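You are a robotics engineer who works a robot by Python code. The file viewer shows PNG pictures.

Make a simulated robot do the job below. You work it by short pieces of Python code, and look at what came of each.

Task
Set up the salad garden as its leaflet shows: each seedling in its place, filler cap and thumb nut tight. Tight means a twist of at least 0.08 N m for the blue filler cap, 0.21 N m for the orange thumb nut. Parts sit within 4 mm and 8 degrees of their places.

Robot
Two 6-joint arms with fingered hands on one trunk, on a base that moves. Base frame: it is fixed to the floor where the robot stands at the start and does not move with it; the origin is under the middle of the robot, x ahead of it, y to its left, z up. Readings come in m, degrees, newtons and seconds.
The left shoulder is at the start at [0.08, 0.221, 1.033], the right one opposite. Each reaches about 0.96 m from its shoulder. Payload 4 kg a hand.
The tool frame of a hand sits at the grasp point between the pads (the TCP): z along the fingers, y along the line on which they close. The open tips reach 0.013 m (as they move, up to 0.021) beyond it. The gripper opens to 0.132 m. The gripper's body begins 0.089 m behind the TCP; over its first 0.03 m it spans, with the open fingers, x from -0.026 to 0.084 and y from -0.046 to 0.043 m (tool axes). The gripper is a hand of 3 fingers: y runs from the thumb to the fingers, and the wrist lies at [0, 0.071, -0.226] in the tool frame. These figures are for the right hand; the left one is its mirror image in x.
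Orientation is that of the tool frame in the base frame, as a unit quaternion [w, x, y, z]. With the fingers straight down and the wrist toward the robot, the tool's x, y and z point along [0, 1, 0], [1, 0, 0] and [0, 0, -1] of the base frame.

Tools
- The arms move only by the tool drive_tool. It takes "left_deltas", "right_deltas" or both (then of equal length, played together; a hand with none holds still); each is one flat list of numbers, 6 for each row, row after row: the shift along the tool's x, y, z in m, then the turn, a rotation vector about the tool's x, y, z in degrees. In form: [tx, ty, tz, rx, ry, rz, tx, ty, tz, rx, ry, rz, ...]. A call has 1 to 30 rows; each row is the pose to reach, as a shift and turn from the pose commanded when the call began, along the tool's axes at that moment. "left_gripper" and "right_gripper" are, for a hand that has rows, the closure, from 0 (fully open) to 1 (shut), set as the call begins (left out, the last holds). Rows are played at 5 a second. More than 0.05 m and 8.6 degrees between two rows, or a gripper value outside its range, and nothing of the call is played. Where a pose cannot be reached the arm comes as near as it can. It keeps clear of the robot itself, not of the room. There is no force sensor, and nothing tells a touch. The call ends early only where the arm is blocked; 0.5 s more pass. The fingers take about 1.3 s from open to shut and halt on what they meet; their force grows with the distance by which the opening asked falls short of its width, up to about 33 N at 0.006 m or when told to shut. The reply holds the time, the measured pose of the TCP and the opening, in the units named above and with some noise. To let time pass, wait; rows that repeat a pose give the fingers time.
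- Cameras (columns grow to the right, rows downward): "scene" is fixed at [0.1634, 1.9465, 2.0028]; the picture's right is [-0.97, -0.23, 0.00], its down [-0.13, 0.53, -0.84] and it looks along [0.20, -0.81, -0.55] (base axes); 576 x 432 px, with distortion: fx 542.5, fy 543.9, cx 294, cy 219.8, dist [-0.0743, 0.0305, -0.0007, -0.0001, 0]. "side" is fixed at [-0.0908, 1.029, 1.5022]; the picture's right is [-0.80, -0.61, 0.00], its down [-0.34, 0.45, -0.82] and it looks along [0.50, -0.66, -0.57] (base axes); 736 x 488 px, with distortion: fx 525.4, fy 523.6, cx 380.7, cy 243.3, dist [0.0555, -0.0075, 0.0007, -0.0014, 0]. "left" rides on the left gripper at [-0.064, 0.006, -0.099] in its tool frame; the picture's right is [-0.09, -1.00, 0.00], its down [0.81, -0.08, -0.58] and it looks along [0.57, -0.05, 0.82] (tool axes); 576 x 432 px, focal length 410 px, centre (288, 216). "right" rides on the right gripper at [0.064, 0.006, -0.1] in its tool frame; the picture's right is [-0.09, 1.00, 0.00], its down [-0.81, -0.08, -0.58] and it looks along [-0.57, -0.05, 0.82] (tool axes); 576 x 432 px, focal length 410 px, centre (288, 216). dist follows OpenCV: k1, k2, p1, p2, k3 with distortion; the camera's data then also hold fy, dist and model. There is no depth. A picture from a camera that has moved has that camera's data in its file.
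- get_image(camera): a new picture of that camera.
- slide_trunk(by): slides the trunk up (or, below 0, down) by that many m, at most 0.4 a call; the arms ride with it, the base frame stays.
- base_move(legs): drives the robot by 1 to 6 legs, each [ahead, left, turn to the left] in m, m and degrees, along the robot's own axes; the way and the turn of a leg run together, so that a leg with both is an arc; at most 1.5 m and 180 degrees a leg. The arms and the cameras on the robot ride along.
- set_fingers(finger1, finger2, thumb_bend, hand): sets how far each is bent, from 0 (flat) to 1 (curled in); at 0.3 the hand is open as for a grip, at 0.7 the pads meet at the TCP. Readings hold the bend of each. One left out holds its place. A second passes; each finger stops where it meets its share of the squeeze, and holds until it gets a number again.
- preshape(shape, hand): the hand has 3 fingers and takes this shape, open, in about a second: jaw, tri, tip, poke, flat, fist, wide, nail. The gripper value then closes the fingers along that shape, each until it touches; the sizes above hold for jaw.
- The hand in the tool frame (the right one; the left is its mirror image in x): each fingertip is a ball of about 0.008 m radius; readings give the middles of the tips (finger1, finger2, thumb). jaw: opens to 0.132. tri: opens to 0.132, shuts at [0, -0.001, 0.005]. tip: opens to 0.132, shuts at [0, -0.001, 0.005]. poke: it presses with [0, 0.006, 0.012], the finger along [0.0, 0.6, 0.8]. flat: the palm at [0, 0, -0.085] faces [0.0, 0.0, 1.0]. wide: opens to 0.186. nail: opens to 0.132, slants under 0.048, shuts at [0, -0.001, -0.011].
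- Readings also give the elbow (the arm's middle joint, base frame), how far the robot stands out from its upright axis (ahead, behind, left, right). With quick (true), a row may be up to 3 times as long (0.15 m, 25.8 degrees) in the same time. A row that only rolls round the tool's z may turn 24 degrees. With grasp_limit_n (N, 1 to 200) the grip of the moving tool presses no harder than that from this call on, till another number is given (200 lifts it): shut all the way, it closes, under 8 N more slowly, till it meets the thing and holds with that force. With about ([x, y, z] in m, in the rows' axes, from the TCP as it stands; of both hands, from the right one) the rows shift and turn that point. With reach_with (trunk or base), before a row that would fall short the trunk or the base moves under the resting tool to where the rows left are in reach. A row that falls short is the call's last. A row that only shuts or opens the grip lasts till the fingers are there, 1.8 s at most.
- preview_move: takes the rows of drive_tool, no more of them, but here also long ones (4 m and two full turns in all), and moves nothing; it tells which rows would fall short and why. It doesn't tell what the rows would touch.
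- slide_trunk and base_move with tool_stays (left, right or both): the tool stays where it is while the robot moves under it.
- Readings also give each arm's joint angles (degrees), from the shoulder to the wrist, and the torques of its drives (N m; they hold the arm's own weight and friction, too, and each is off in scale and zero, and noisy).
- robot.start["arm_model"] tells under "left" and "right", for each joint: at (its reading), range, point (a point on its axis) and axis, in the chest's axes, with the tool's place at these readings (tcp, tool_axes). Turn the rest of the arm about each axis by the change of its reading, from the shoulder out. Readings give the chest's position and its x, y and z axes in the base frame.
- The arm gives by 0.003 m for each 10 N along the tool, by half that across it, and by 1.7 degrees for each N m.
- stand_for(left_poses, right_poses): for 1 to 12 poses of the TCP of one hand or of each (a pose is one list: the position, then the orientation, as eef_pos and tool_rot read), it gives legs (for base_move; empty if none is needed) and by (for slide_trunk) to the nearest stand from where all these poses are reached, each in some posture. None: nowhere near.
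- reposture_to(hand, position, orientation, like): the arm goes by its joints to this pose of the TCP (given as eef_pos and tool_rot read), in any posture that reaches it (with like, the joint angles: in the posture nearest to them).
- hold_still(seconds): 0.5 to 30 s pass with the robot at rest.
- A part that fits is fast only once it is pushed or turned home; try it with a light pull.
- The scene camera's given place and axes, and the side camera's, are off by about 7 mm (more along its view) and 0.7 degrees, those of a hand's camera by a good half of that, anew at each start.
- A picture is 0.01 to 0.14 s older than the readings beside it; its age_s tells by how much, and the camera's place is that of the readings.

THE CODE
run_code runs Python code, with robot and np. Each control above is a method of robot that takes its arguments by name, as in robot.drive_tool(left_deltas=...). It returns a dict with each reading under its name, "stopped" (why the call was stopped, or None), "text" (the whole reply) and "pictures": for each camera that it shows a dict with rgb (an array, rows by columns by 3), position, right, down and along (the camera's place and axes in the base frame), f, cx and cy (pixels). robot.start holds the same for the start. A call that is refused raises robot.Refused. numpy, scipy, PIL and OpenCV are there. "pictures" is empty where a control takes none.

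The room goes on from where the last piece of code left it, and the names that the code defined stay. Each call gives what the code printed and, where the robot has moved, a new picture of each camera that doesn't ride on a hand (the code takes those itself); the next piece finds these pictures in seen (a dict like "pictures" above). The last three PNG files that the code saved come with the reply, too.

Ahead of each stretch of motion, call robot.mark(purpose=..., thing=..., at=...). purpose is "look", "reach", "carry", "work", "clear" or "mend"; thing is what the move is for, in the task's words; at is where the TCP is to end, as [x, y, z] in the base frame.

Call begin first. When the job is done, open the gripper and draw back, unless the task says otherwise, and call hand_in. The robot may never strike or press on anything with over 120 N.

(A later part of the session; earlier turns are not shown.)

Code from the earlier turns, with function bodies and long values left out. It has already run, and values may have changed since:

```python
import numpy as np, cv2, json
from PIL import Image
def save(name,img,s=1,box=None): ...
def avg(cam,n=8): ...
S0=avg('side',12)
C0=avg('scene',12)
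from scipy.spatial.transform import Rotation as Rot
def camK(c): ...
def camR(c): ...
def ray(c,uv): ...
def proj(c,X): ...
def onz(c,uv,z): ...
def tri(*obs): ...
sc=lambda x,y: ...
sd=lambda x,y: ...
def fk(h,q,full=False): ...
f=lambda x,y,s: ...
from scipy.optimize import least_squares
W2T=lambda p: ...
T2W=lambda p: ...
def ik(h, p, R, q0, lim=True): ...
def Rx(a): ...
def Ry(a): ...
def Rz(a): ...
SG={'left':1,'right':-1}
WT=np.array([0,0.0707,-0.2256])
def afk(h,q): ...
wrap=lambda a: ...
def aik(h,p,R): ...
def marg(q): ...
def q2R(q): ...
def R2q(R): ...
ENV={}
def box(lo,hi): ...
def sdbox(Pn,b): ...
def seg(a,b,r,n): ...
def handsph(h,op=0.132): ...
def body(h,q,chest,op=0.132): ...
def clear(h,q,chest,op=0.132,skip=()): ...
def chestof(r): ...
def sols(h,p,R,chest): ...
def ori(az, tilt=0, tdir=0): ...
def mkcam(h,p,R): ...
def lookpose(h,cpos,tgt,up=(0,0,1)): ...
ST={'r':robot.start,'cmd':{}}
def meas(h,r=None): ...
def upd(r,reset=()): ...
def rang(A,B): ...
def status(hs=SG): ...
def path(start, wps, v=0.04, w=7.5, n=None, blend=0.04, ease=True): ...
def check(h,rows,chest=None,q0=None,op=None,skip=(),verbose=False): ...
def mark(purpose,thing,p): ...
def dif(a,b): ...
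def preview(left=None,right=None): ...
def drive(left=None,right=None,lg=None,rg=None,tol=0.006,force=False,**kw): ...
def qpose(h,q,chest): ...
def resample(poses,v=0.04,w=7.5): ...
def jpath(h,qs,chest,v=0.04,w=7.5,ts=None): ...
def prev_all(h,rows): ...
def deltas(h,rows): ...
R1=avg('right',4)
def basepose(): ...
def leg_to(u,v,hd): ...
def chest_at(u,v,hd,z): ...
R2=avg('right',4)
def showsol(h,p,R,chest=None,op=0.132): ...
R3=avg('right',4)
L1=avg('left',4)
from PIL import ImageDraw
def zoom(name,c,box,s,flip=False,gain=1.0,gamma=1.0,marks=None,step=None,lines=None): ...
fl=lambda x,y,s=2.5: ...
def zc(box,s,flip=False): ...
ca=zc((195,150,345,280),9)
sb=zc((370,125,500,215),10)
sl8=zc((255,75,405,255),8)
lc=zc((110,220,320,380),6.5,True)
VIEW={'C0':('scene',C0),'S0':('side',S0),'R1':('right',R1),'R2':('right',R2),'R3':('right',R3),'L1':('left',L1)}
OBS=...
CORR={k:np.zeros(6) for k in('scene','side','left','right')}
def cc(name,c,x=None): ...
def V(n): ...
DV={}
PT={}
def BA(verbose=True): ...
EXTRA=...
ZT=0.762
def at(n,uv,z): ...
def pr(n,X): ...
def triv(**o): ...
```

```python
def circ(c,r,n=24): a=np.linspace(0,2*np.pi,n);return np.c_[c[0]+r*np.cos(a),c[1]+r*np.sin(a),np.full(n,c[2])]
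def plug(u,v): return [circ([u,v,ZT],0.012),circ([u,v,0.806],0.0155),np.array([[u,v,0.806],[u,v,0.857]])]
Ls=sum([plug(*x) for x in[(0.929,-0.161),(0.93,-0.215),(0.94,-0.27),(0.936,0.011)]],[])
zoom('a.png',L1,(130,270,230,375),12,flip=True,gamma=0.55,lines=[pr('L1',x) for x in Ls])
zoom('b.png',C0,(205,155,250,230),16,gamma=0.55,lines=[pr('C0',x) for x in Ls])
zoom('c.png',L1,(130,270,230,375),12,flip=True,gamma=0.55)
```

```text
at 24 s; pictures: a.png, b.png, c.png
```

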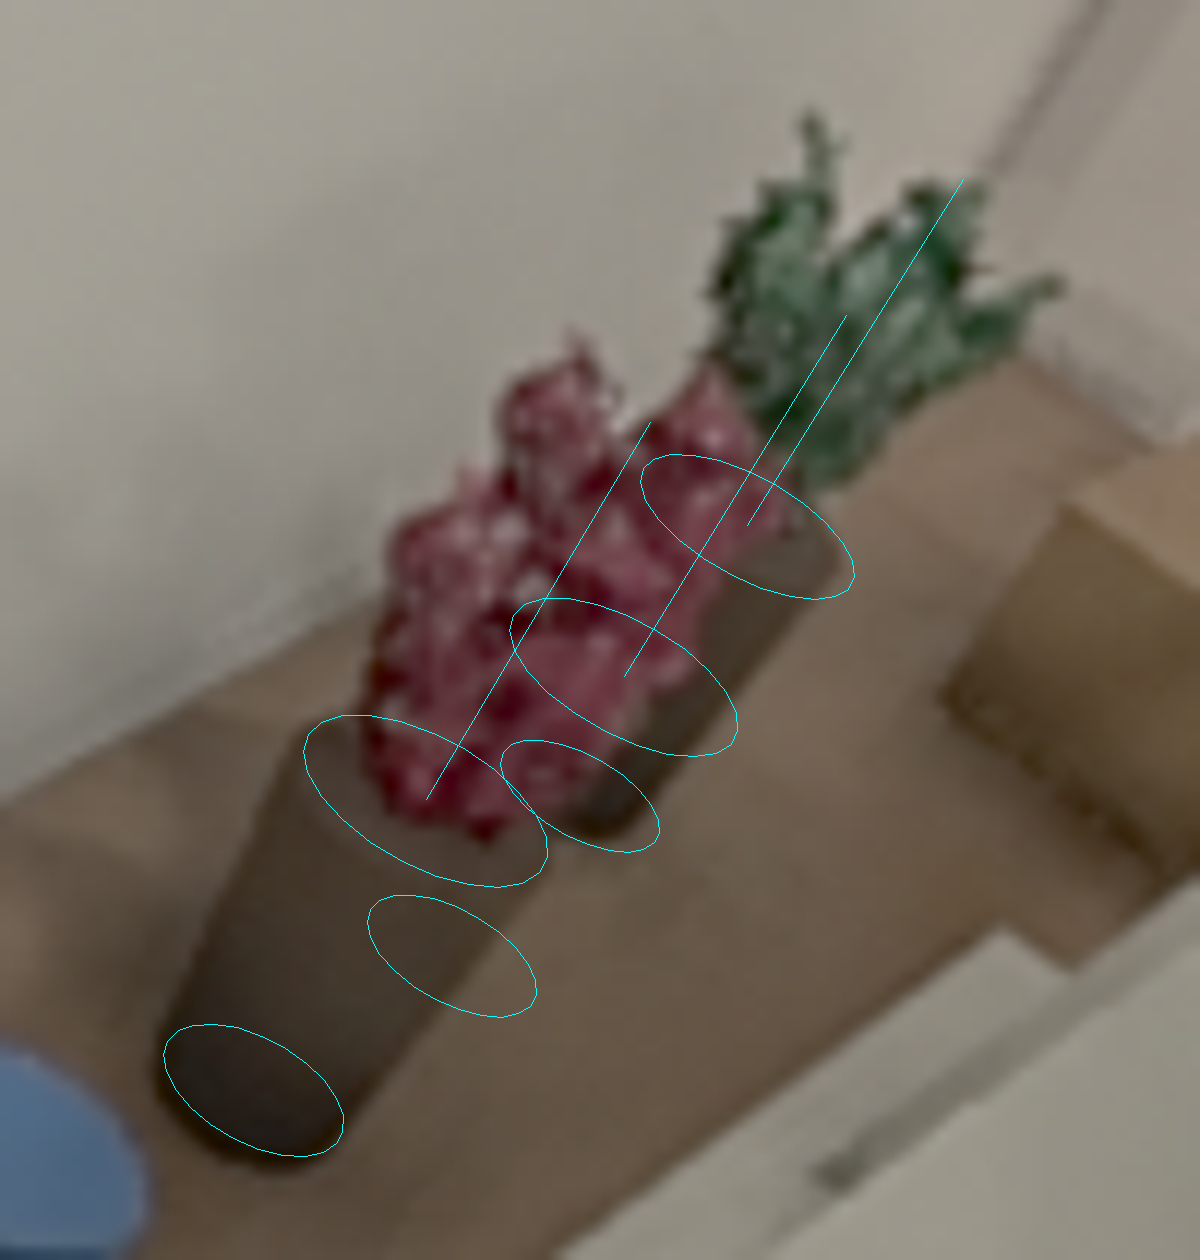

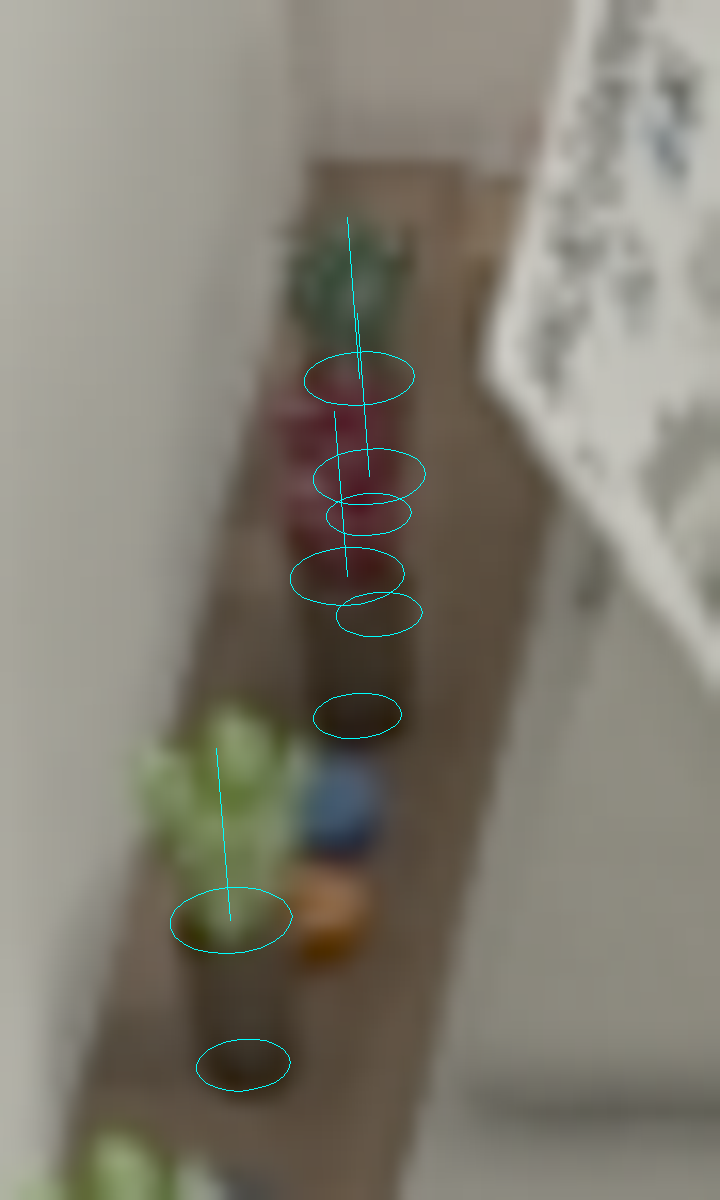

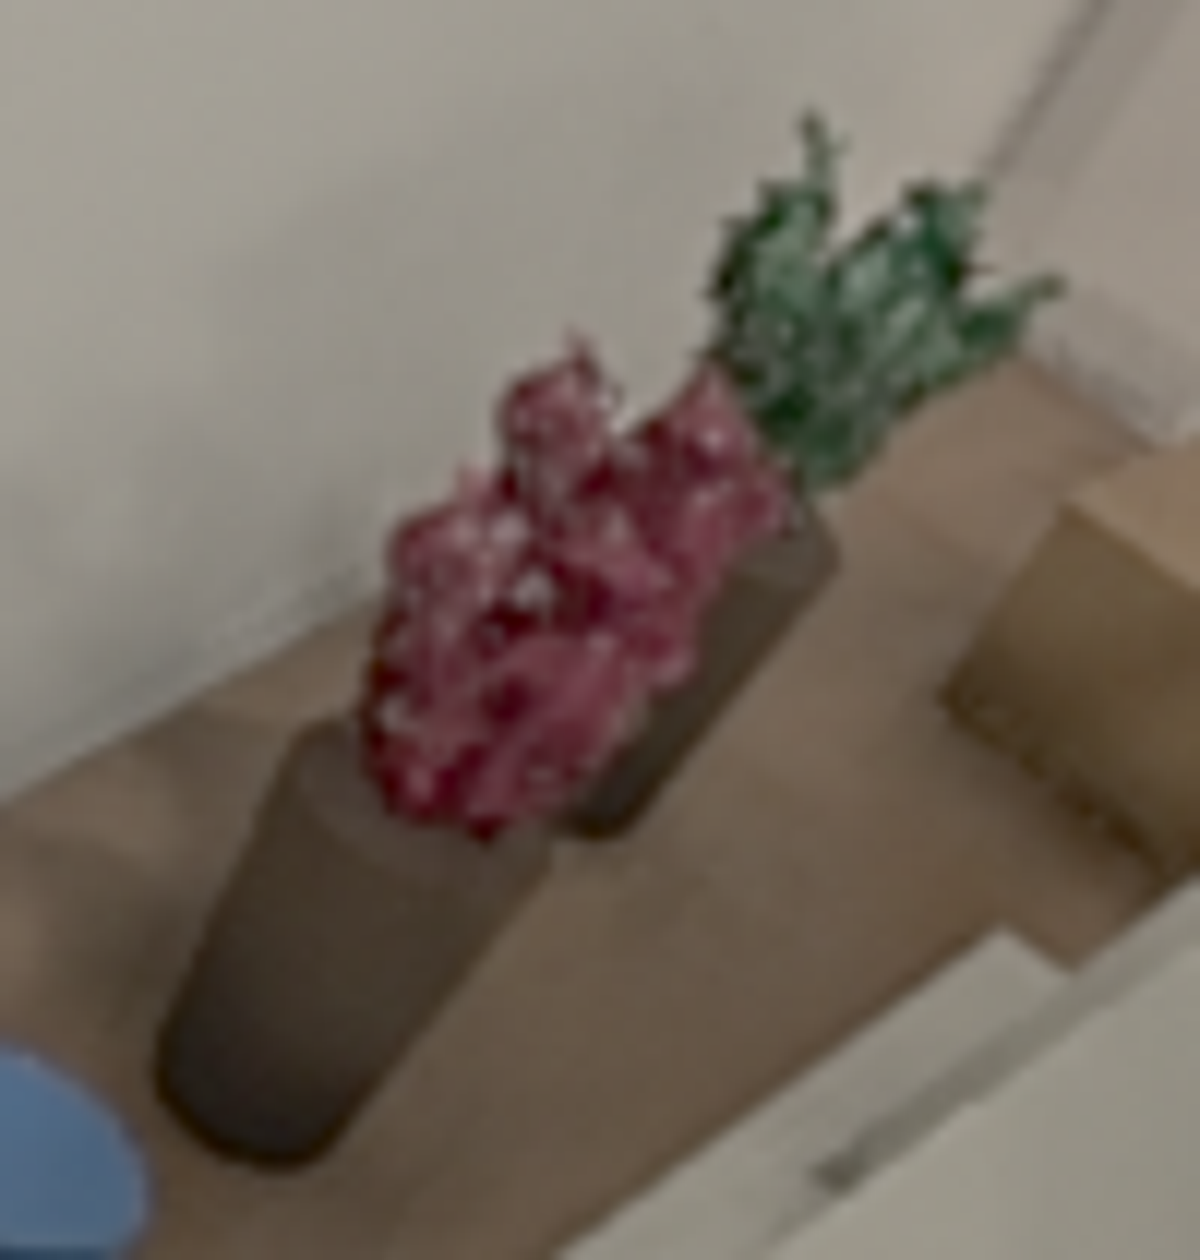

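```python
ENV.clear()
ENV['table']=box([0.44,-0.49,0.73],[0.974,0.336,ZT])
ENV['back']=box([0.974,-1,0],[1.2,2,3]);ENV['rwall']=box([-1,-0.7,0],[1.2,-0.49,3])
def setleaf(u0=0.695,vc=-0.096,dz=0):
    ENV['leaf']=(np.array([u0+0.076,vc,0.894+dz]),np.array([0.003,0.21,0.150]),Ry(30))
    ENV['leafbase']=box([u0,vc-0.21,ZT+dz],[u0+0.192,vc+0.21,ZT+0.004+dz])
    for k,s in(('gusL',0.127),('gusR',-0.127)):
        ENV[k]=box([u0+0.10,vc+s-0.002,ZT+dz],[u0+0.182,vc+s+0.002,0.85+dz]);ENV[k+'2']=box([u0+0.12,vc+s-0.002,0.85+dz],[u0+0.16,vc+s+0.002,0.97+dz])
setleaf()
def settank(c=(0.548,-0.1208),yaw=0.9,top=0.841):
    R=Rz(yaw);c=np.array([c[0],c[1],(ZT+top)/2]);hz=(top-ZT)/2
    ENV['tankF']=(c+R@[-0.073,0,0],np.array([0.002,0.14,hz]),R);ENV['tankB']=(c+R@[0.073,0,0],np.array([0.002,0.14,hz]),R)
    ENV['tankL']=(c+R@[0,0.135,0],np.array([0.075,0.005,hz]),R);ENV['tankR']=(c+R@[0,-0.135,0],np.array([0.075,0.005,hz]),R)
    ENV['sock']=(c+R@[0.088,0,0],np.array([0.014,0.014,hz]),R)
settank()
def cyl(u,v,r,z0,z1): return ('cyl',np.array([u,v,(z0+z1)/2]),r,(z1-z0)/2)
def sdbox(Pn,b):
    if isinstance(b[0],str):
        d=np.c_[np.hypot(*(Pn[:,:2]-b[1][:2]).T)-b[2],np.abs(Pn[:,2]-b[1][2])-b[3]]
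    else: d=np.abs((Pn-b[0])@b[2])-b[1]
    return np.linalg.norm(np.maximum(d,0),axis=1)+np.minimum(d.max(1),0)
LOC=dict(potA=(0.929,0.296),potB=(0.709,-0.362),potC=(0.782,-0.392),potD=(0.642,-0.453),potE=(0.621,-0.346),potF=(0.509,-0.356),
 rom1=(0.934,0.205),rom2=(0.936,0.011),red1=(0.929,-0.160),red2=(0.937,-0.212),kale1=(0.941,-0.272),kale2=(0.552,-0.425))
def addpot(k,u,v,z0=ZT): ENV[k]=cyl(u,v,0.026,z0,z0+0.041)
def addseed(k,u,v,z0=ZT): ENV[k]=cyl(u,v,0.0155,z0,z0+0.044);ENV[k+'_lv']=cyl(u,v,0.024,z0+0.05,z0+0.095)
for k,x in LOC.items(): (addpot if k.startswith('pot') else addseed)(k,*x)
ENV['pump']=(np.array([0.932,0.112,0.773]),np.array([0.015,0.0195,0.011]),Rz(-7))
ENV['nut']=cyl(0.930,-0.048,0.016,ZT,0.775);ENV['cap']=cyl(0.934,-0.096,0.019,ZT,0.776)
ENV['holder']=box([0.868,-0.409,ZT],[0.92,-0.357,0.795]);ENV['gauge']=cyl(0.895,-0.384,0.009,0.795,0.83)
ENV['mast']=box([0.68,-0.468,ZT],[0.927,-0.443,0.781])
ENV['lamp']=box([0.68,0.156,ZT],[0.879,0.216,0.777]);ENV['lamphub']=box([0.77,0.216,ZT],[0.797,0.29,0.786])
ENV['deck']=box([0.476,0.045,ZT],[0.616,0.315,0.779])
S2=avg('side',4);C2=avg('scene',4);VIEW['S2']=('side',S2);VIEW['C2']=('scene',C2)
def spherelines(n,B):
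    c=V(n);Rc=camR(c);a=np.linspace(0,2*np.pi,20);o=[]
    for b in B: o.append(proj(c,T2W(b[:3])+b[3]*(np.outer(np.cos(a),Rc[0])+np.outer(np.sin(a),Rc[1]))))
    return o
B=body('left',np.array(ST['r']['left_joint angles']),chestof(ST['r']))
zoom('a.png',S2,(160,30,340,210),6,gamma=0.7,lines=spherelines('S2',B))
zoom('b.png',S2,(160,30,340,210),6,gamma=0.7)
zoom('c.png',C2,(200,80,360,240),7,gamma=0.7)
```

```text
at 24 s; pictures: a.png, b.png, c.png
```

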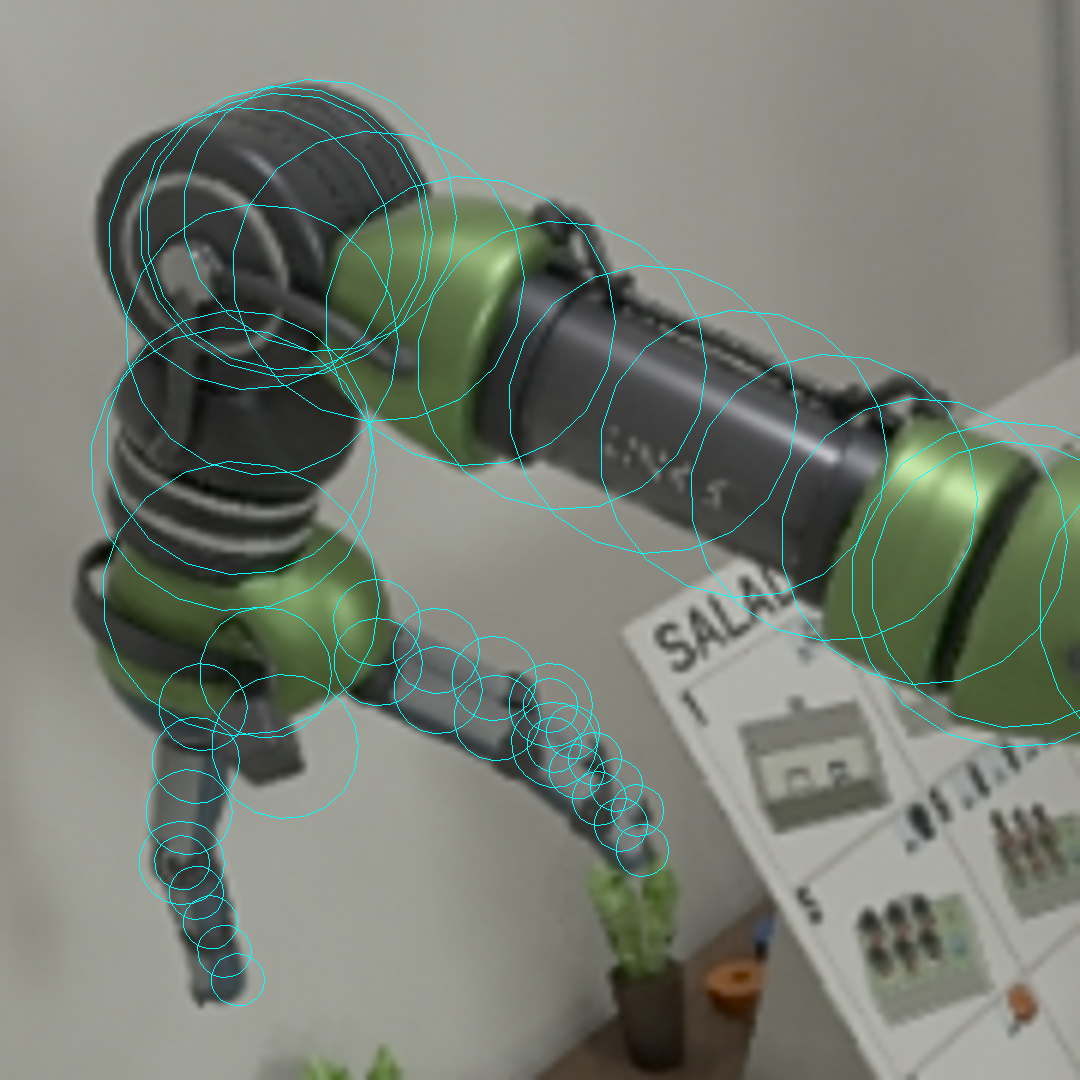

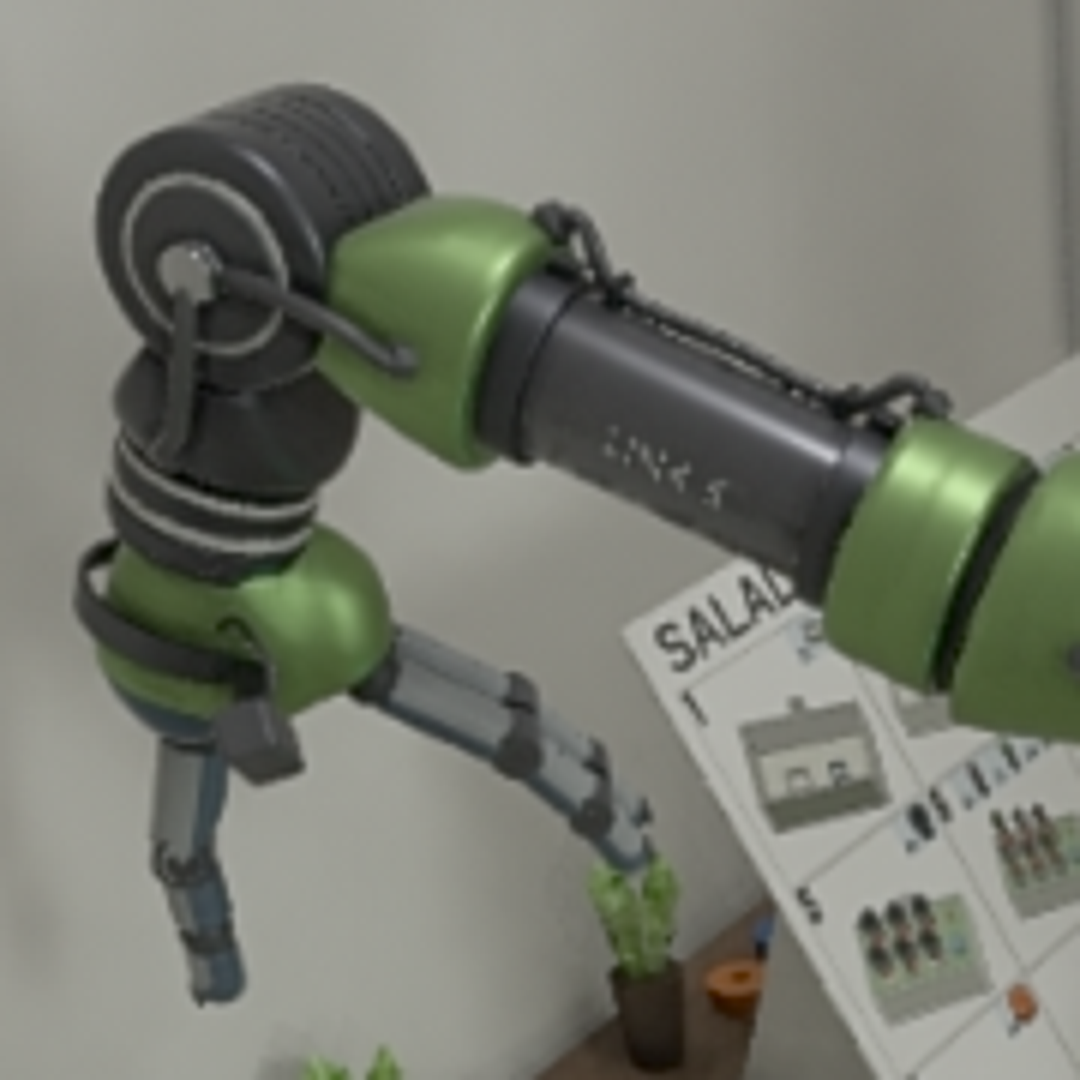

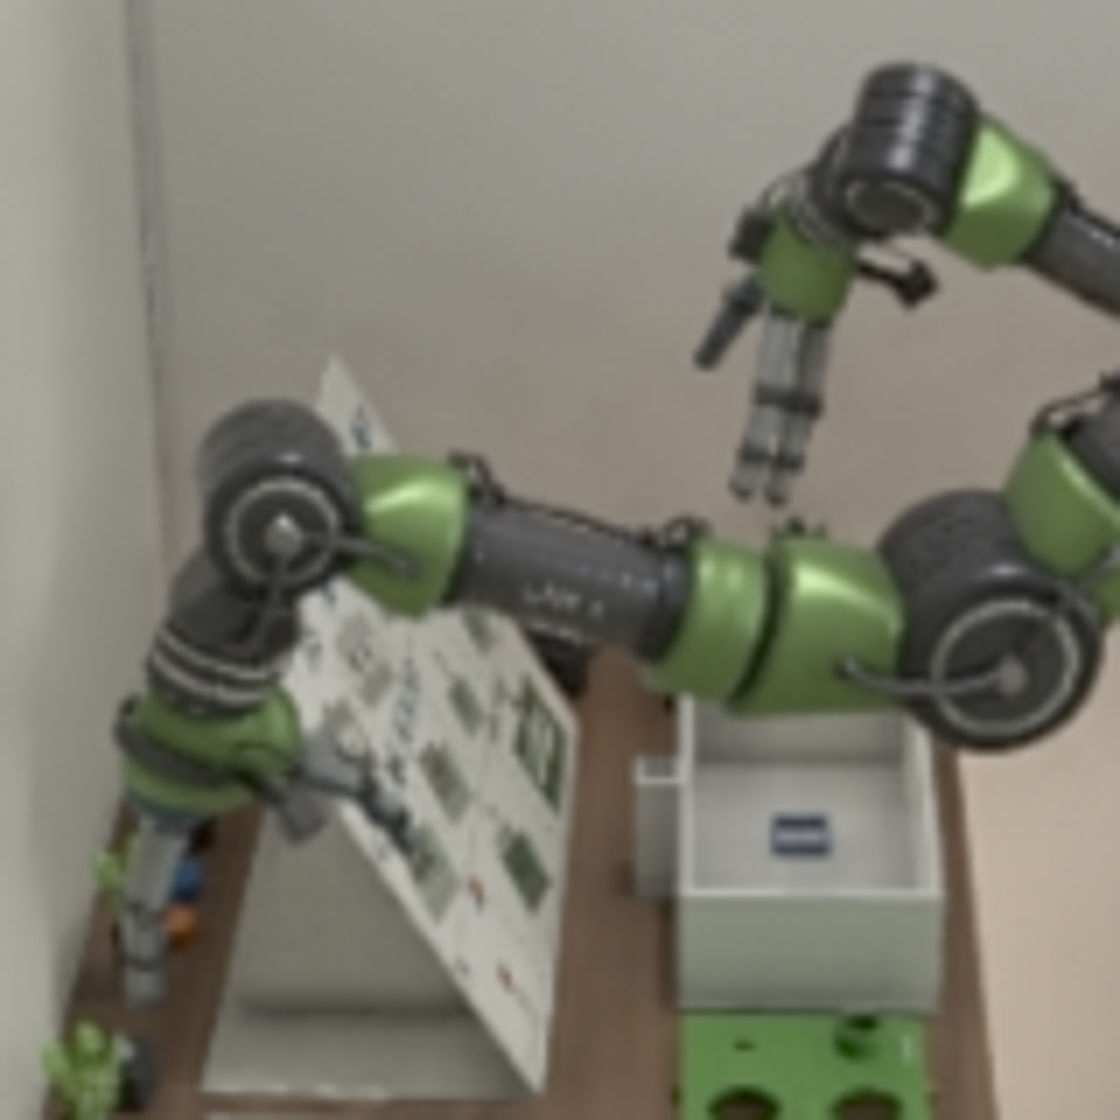

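```python
from functools import lru_cache
@lru_cache(None)
def handsph(h,op=0.132):
    s=-SG[h];t=op/2+0.008;L=[]
    L.append(seg(WT,[0,0.02,-0.165],0.038,4));L.append(np.array([[x,y,z,0.03] for x in(-0.003,0.003) for y in(-0.016,0.016) for z in(-0.112,-0.13)]))
    L.append(np.array([[s*0.068,0.006,-0.106,0.018],[s*0.045,0.006,-0.118,0.012]]))
    k=0.018+t*0.58
    for x,sy in((0.012,1),(-0.012,1),(0,-1)):
        L.append(seg([x,sy*0.027,-0.095],[x,sy*k,-0.045],0.012,5));L.append(seg([x,sy*k,-0.045],[x,sy*t,0.005],0.0088,6))
    return np.vstack(L)
def body(h,q,chest,op=0.132):
    a=afk(h,q);cp,CR=chest
    L=[seg(a['S'],a['E'],0.06,6),seg(a['E']-0.02*a['a4'],a['E']+0.02*a['a4'],0.058,2),seg(a['E'],a['F'],0.048,3),seg(a['F'],a['W'],0.04,9),seg(a['W']-0.016*a['a6'],a['W']+0.016*a['a6'],0.039,2)]
    H=handsph(h,round(op,3));H=np.c_[H[:,:3]@a['R'].T+a['p'],H[:,3]]
    B=np.vstack(L+[H]);B[:,:3]=B[:,:3]@CR.T+cp;return B
def part(i): return 'upper' if i<6 else 'elbow' if i<11 else 'fore' if i<20 else 'wrist' if i<26 else 'palm' if i<34 else 'cam' if i<36 else 'finger'
def clears(h,q,chest,op=0.132,skip=(),n=3):
    B=body(h,q,chest,op);o=[]
    for k,b in ENV.items():
        if k in skip: continue
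        d=sdbox(B[:,:3],b)-B[:,3]
        if k in('table','leafbase'): d[36:]+=0.02
        i=d.argmin();o.append((round(float(d[i]),3),k,part(i)))
    return sorted(o)[:n]
def clear(h,q,chest,op=0.132,skip=()): return clears(h,q,chest,op,skip,1)[0]
def gori(az,ax=0,ay=0): return ori(az)@Ry(ay)@Rx(ax)
def search(h,c,azs,axs,ays,op,skip,chest=None,top=12,branch=None):
    chest=chest or chestof(ST['r']);out=[]
    for az in azs:
        for ax in axs:
            for ay in ays:
                R=gori(az,ax,ay);p=np.array(c)-R@[0,0,0.005]
                for q in sols(h,p,R,chest):
                    if q[5]>0 or q[1]>110 or marg(q)<2 or q[3]<16: continue
                    if branch is not None and np.sign(q[6])!=branch: continue
                    out.append((clears(h,q,chest,op,skip),az,ax,ay,q.round(0).astype(int).tolist()))
    out.sort(key=lambda x:-(x[0][0][0]+0.2*x[0][1][0]))
    for o in out[:top]:print(o)
    return out
ch=chestof(ST['r'])
for c_ in (ch,chest_at(0.19,-0.02,0,1.38),chest_at(0.19,0.1,0,1.38)):
    print(c_[0]);_=search('left',[0.932,0.112,0.777],[83,173,263],range(-15,16,5),range(-45,46,5),0.046,('pump',),c_,8)
```

```text
[ 0.1566 -0.0197  1.4324]
([(-0.017, 'leaf', 'wrist'), (0.011, 'lamp', 'cam'), (0.014, 'rom1_lv', 'finger')], 263, -15, 45, [-8, 39, 0, 18, -66, -29, -26])
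([(-0.03, 'leaf', 'wrist'), (0.01, 'gusL2', 'palm'), (0.013, 'gusL', 'palm')], 83, -15, -45, [-6, 39, 0, 19, 66, -28, 27])
[ 0.1935 -0.019   1.38  ]
([(0.019, 'back', 'finger'), (0.02, 'leaf', 'wrist'), (0.02, 'table', 'finger')], 83, 0, -30, [-1, 31, 0, 48, 49, -65, 56])
([(0.017, 'rom1_lv', 'finger'), (0.017, 'table', 'finger'), (0.018, 'back', 'finger')], 83, 5, -35, [2, 30, 0, 47, 57, -65, 47])
([(0.016, 'table', 'finger'), (0.018, 'lamp', 'finger'), (0.019, 'back', 'finger')], 83, 5, -45, [2, 25, 0, 51, 63, -61, 35])
([(0.016, 'table', 'finger'), (0.018, 'rom1_lv', 'finger'), (0.019, 'back', 'finger')], 83, 5, -40, [2, 27, 0, 50, 60, -63, 41])
([(0.016, 'rom1_lv', 'finger'), (0.018, 'back', 'finger'), (0.018, 'table', 'finger')], 83, 5, -30, [1, 33, 0, 43, 54, -68, 51])
([(0.015, 'leaf', 'wrist'), (0.019, 'table', 'finger'), (0.02, 'back', 'finger')], 83, 0, -35, [0, 28, 0, 52, 52, -62, 52])
([(0.014, 'rom1_lv', 'finger'), (0.014, 'table', 'finger'), (0.017, 'back', 'finger')], 83, 10, -45, [4, 28, 0, 45, 68, -65, 30])
([(0.013, 'rom1_lv', 'finger'), (0.015, 'table', 'finger'), (0.017, 'back', 'finger')], 83, 10, -35, [4, 33, 0, 41, 62, -69, 41])
[0.1935 0.101  1.38  ]
([(0.019, 'back', 'finger'), (0.02, 'leaf', 'wrist'), (0.02, 'table', 'finger')], 83, 0, -30, [-13, 35, 0, 42, 48, -54, 63])
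([(0.017, 'rom1_lv', 'finger'), (0.017, 'table', 'finger'), (0.018, 'back', 'finger')], 83, 5, -35, [-11, 32, 0, 43, 57, -54, 52])
([(0.016, 'table', 'finger'), (0.018, 'lamp', 'finger'), (0.019, 'back', 'finger')], 83, 5, -45, [-11, 27, 0, 47, 64, -48, 41])
([(0.016, 'table', 'finger'), (0.018, 'rom1_lv', 'finger'), (0.019, 'back', 'finger')], 83, 5, -40, [-11, 29, 0, 46, 60, -51, 47])
([(0.016, 'rom1_lv', 'finger'), (0.018, 'back', 'finger'), (0.018, 'table', 'finger')], 83, 5, -30, [-11, 36, 0, 38, 55, -57, 56])
([(0.015, 'leaf', 'wrist'), (0.019, 'table', 'finger'), (0.02, 'back', 'finger')], 83, 0, -35, [-13, 31, 0, 46, 50, -51, 59])
([(0.014, 'rom1_lv', 'finger'), (0.014, 'table', 'finger'), (0.017, 'back', 'finger')], 83, 10, -45, [-9, 29, 0, 43, 70, -53, 34])
([(0.013, 'rom1_lv', 'finger'), (0.015, 'table', 'finger'), (0.017, 'back', 'finger')], 83, 10, -35, [-9, 34, 0, 38, 63, -58, 46])
at 24 s; pictures: none, as the robot has not moved
```

```python
bu,bv,bh=basepose()
def rrect(cu,cv,a,b,r,z):
    o=[]
    for sx,sy,a0 in((1,1,0),(-1,1,90),(-1,-1,180),(1,-1,270)):
        for t in np.radians(np.linspace(a0,a0+90,6)): o.append([cu+sx*(a-r)+r*np.cos(t),cv+sy*(b-r)+r*np.sin(t),z])
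    return np.array(o+[o[0]])
Ls=[rrect(bu,bv,0.24,0.29,0.12,z) for z in(0.05,0.28)]+[np.array([[0.455,0.318,0],[0.455,0.318,0.72]]),np.array([[0.455,0.318,0.3],[0.455,-0.47,0.3]])]
zoom('a.png',C2,(300,260,470,420),7,gamma=0.7,lines=[pr('C2',x) for x in Ls])
zoom('b.png',S2,(340,290,640,488),4.5,gamma=0.7,lines=[pr('S2',x) for x in Ls])
```

```text
at 24 s; pictures: a.png, b.png
```

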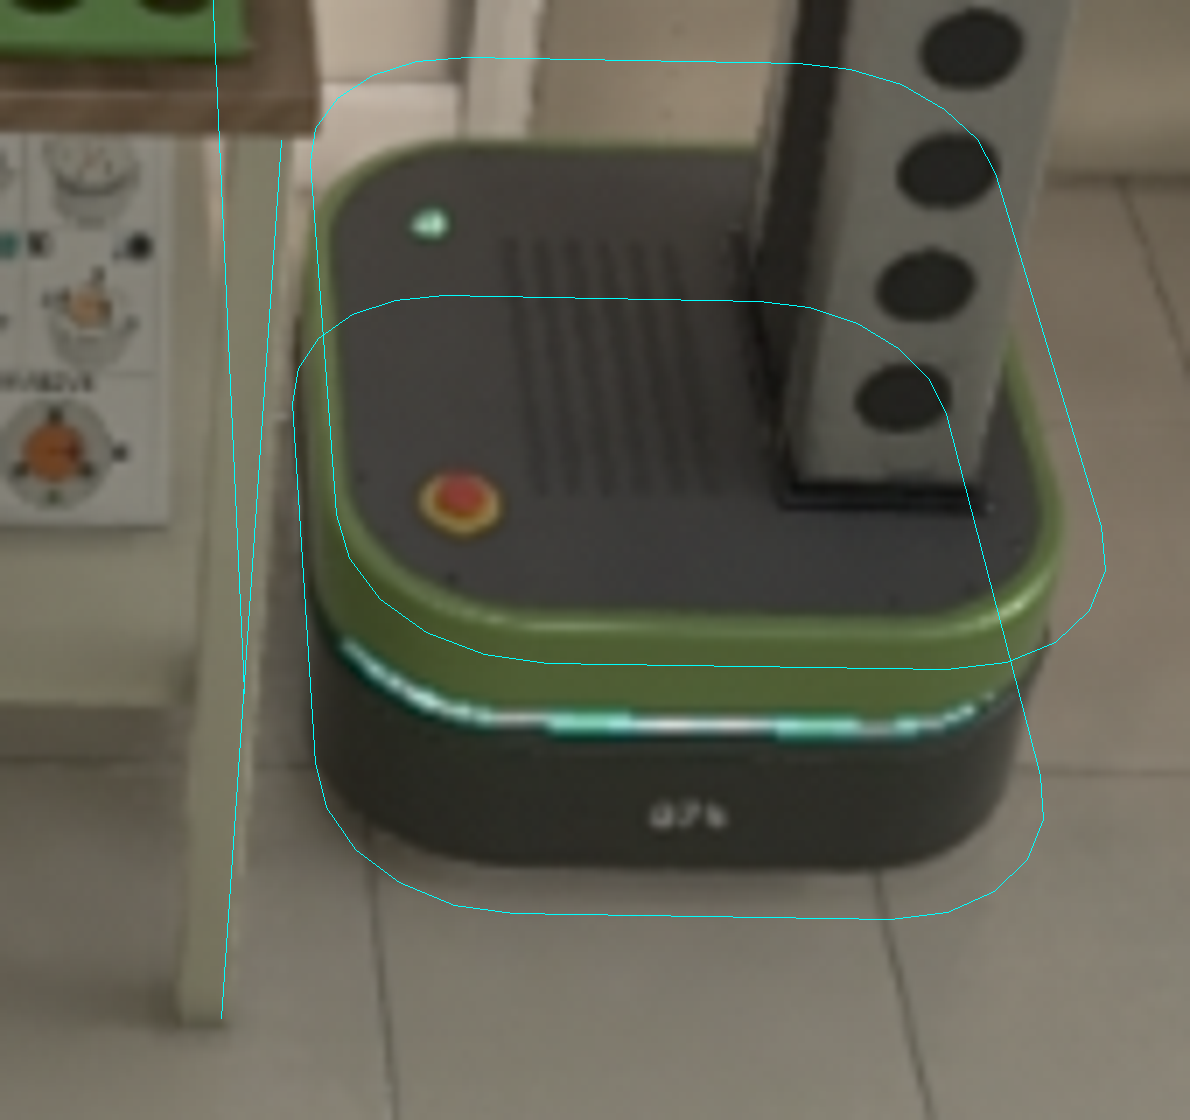

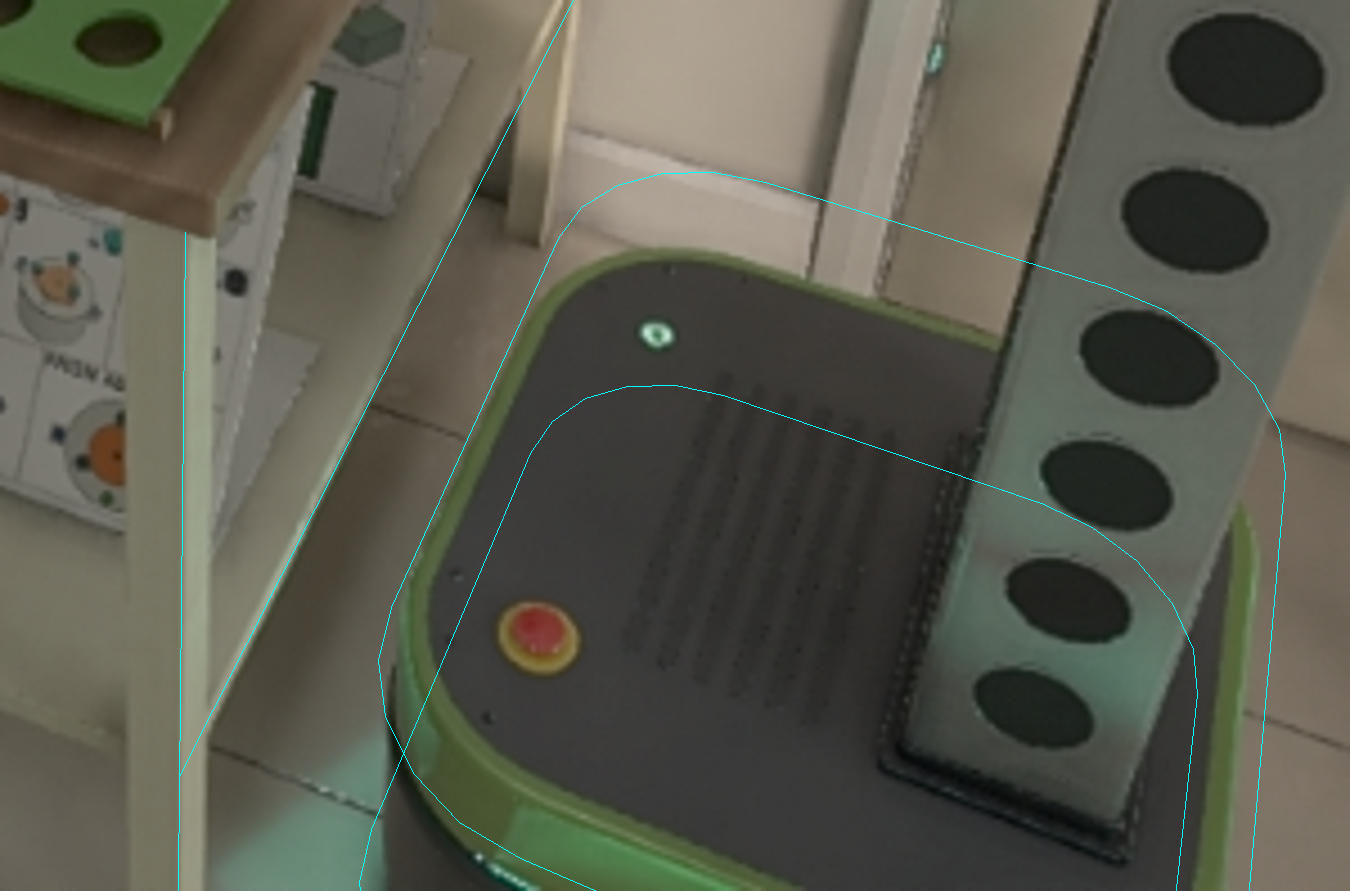

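```python
for az in (90,110,130,150):
  for ay in (0,-10,10):
    R=gori(az,0,ay);p=np.array([0.52,-0.30,0.94]);c=mkcam('right',p,R)
    print(az,ay,showsol('right',p,R)[:1],proj(c,T2W([[0.47,-0.29,0.77],[0.66,-0.29,0.77],[0.548,-0.16,0.77]])).round(0).tolist())
```

```text
90 0 [([-2, -12, 0, 127, -43, -110, -105], (0.077, 'kale2_lv', 'finger'))] [[298.0, -43.0], [317.0, 229.0], [508.0, 76.0]]
90 -10 [([-3, -18, 0, 131, -41, -101, -96], (0.077, 'kale2_lv', 'finger'))] [[294.0, -111.0], [313.0, 182.0], [517.0, 25.0]]
90 10 [] [[302.0, 15.0], [320.0, 276.0], [504.0, 123.0]]
110 0 [([-2, -16, 0, 130, -38, -97, -119], (0.075, 'kale2_lv', 'finger'))] [[328.0, -33.0], [257.0, 229.0], [468.0, 144.0]]
110 -10 [([1, -22, 0, 134, -33, -87, -113], (0.076, 'kale2_lv', 'finger'))] [[328.0, -98.0], [253.0, 183.0], [470.0, 97.0]]
110 10 [([-4, -10, 0, 124, -43, -105, -125], (0.075, 'kale2_lv', 'finger'))] [[330.0, 23.0], [260.0, 275.0], [470.0, 189.0]]
130 0 [([1, -19, 0, 133, -29, -85, -136], (0.082, 'kale2_lv', 'finger'))] [[352.0, -12.0], [199.0, 211.0], [417.0, 192.0]]
130 -10 [([8, -24, 0, 135, -20, -75, -135], (0.082, 'kale2_lv', 'finger'))] [[354.0, -74.0], [194.0, 166.0], [415.0, 145.0]]
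130 10 [([-4, -15, 0, 128, -37, -93, -138], (0.082, 'kale2_lv', 'finger'))] [[352.0, 42.0], [202.0, 256.0], [422.0, 238.0]]
150 0 [([6, -22, 0, 134, -16, -75, -157], (0.086, 'tankF', 'finger'))] [[367.0, 16.0], [144.0, 177.0], [360.0, 221.0]]
150 -10 [([16, -24, 0, 135, -2, -70, -162], (0.087, 'tankF', 'finger'))] [[369.0, -41.0], [136.0, 133.0], [357.0, 174.0]]
150 10 [([-3, -19, 0, 132, -28, -82, -155], (0.084, 'tankF', 'finger'))] [[366.0, 67.0], [149.0, 220.0], [365.0, 268.0]]
at 24 s; pictures: none, as the robot has not moved
```

```python
pA,RA=np.array([0.525,-0.295,0.935]),gori(140,0,3)
rowsR=path(ST['cmd']['right'],[(pA,RA)]);check('right',rowsR)
mark('reach','blue block',pA)
drive(right=rowsR);status(['right'])
def snap(n,cam,k=4,show=True,gamma=0.8):
    c=avg(cam,k);VIEW[n]=(cam,c)
    if cam in SG:
        POSE[n]=meas(cam)
    if show: zoom(n+'.png',c,(0,0,c['rgb'].shape[1],c['rgb'].shape[0]),2.5 if cam!='side' else 2,flip=cam in SG,gamma=gamma)
    return c
POSE={}
R4=snap('R4','right')
```

```text
right rows 7 clear (0.08, 'tankF', 'finger', 6) joint margin 12.7 max step 7.2 end q [  -0.  -19.    0.  131.  -27.  -82. -144.]
EXTRA {"right joints allow a turn about the tool's z of": [50.0, -20.0]}
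right p [ 0.5254 -0.2955  0.9326] err mm [ 0.4 -0.5 -2.4] rot [ 0.  -0.2 -0. ] open 0.1316 q [-0.1, -19.5, 0.0, 131.5, -26.6, -81.3, -144.2]
t 26.4 stopped None chest [ 0.1565 -0.0198  1.4324]
at 26 s; pictures: scene, side, R4.png
```

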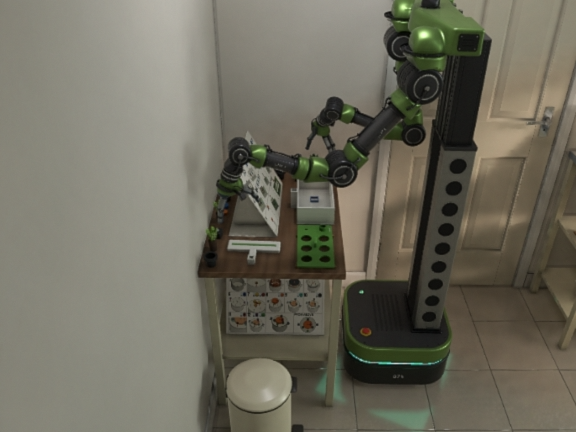

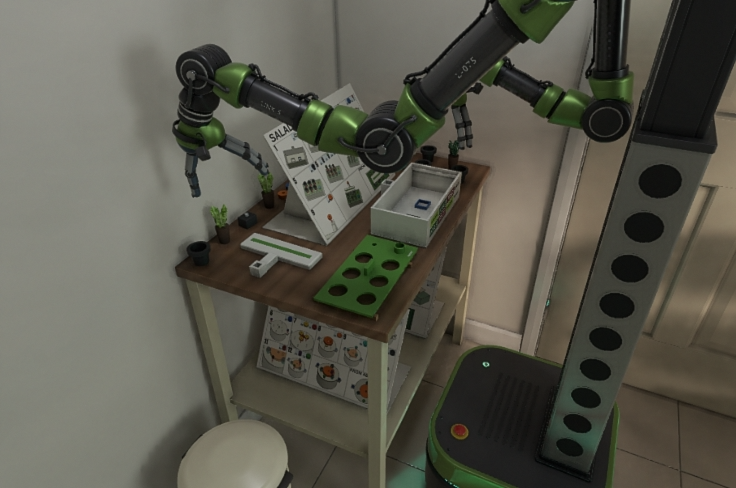

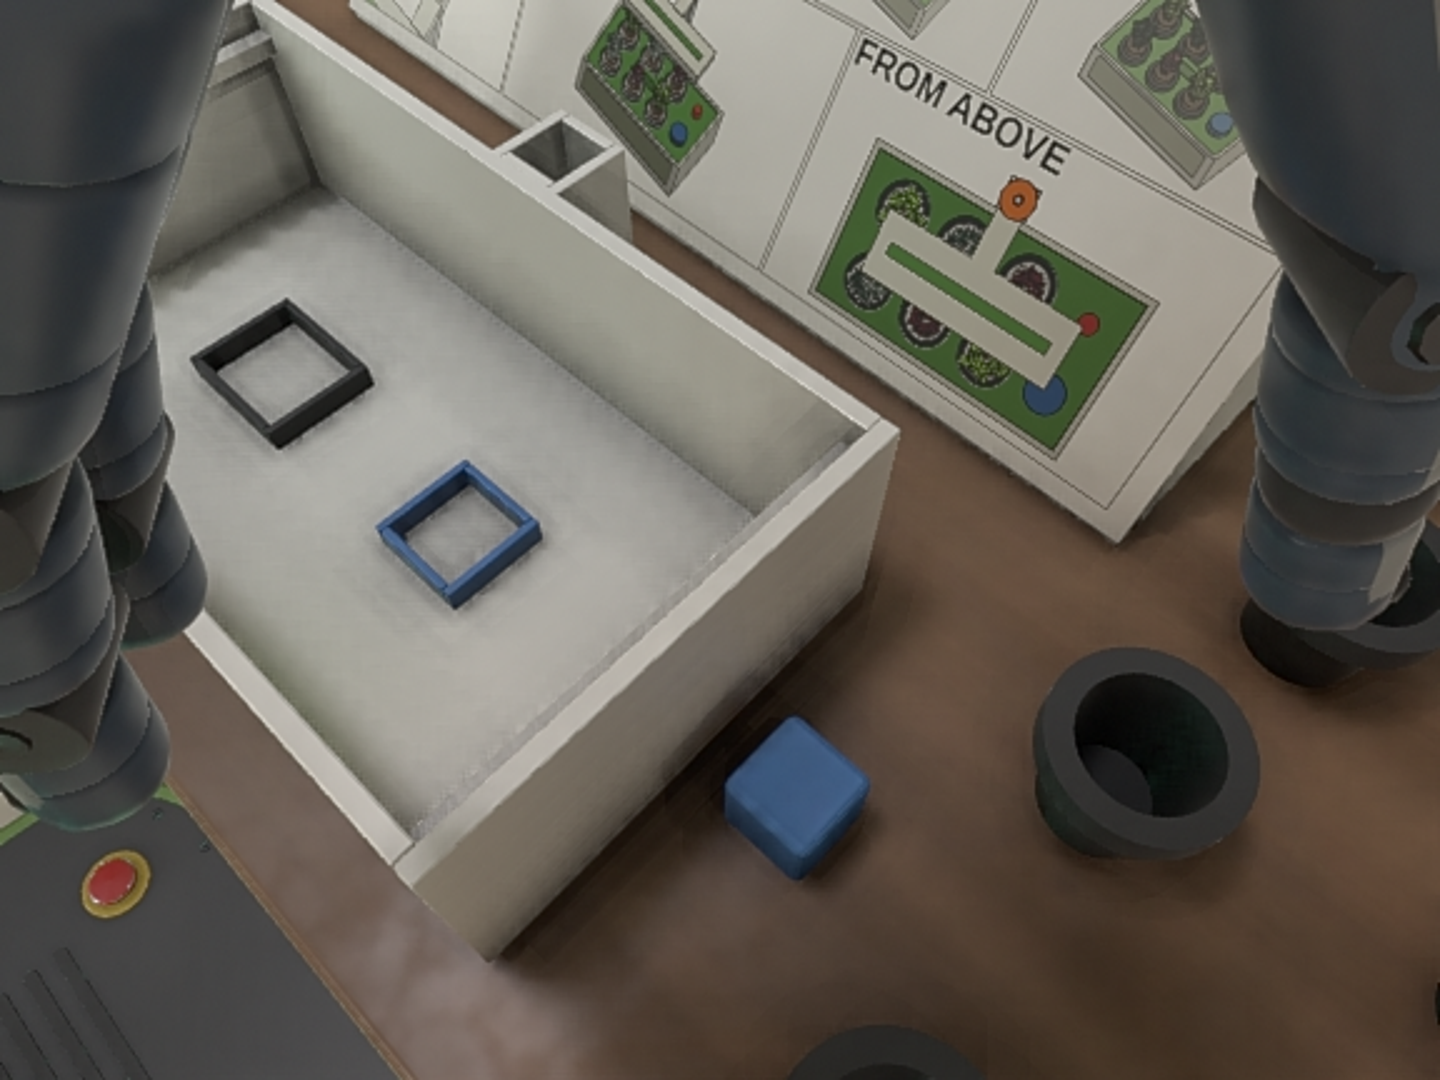

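```python
zoom('a.png',R4,(345,180,510,325),8,flip=True,gamma=0.7)
zoom('b.png',R4,(215,68,300,155),12,flip=True,gamma=0.7)
zoom('c.png',R1,(140,50,335,135),7,flip=True,gamma=0.7)
```

```text
at 26 s; pictures: a.png, b.png, c.png
```

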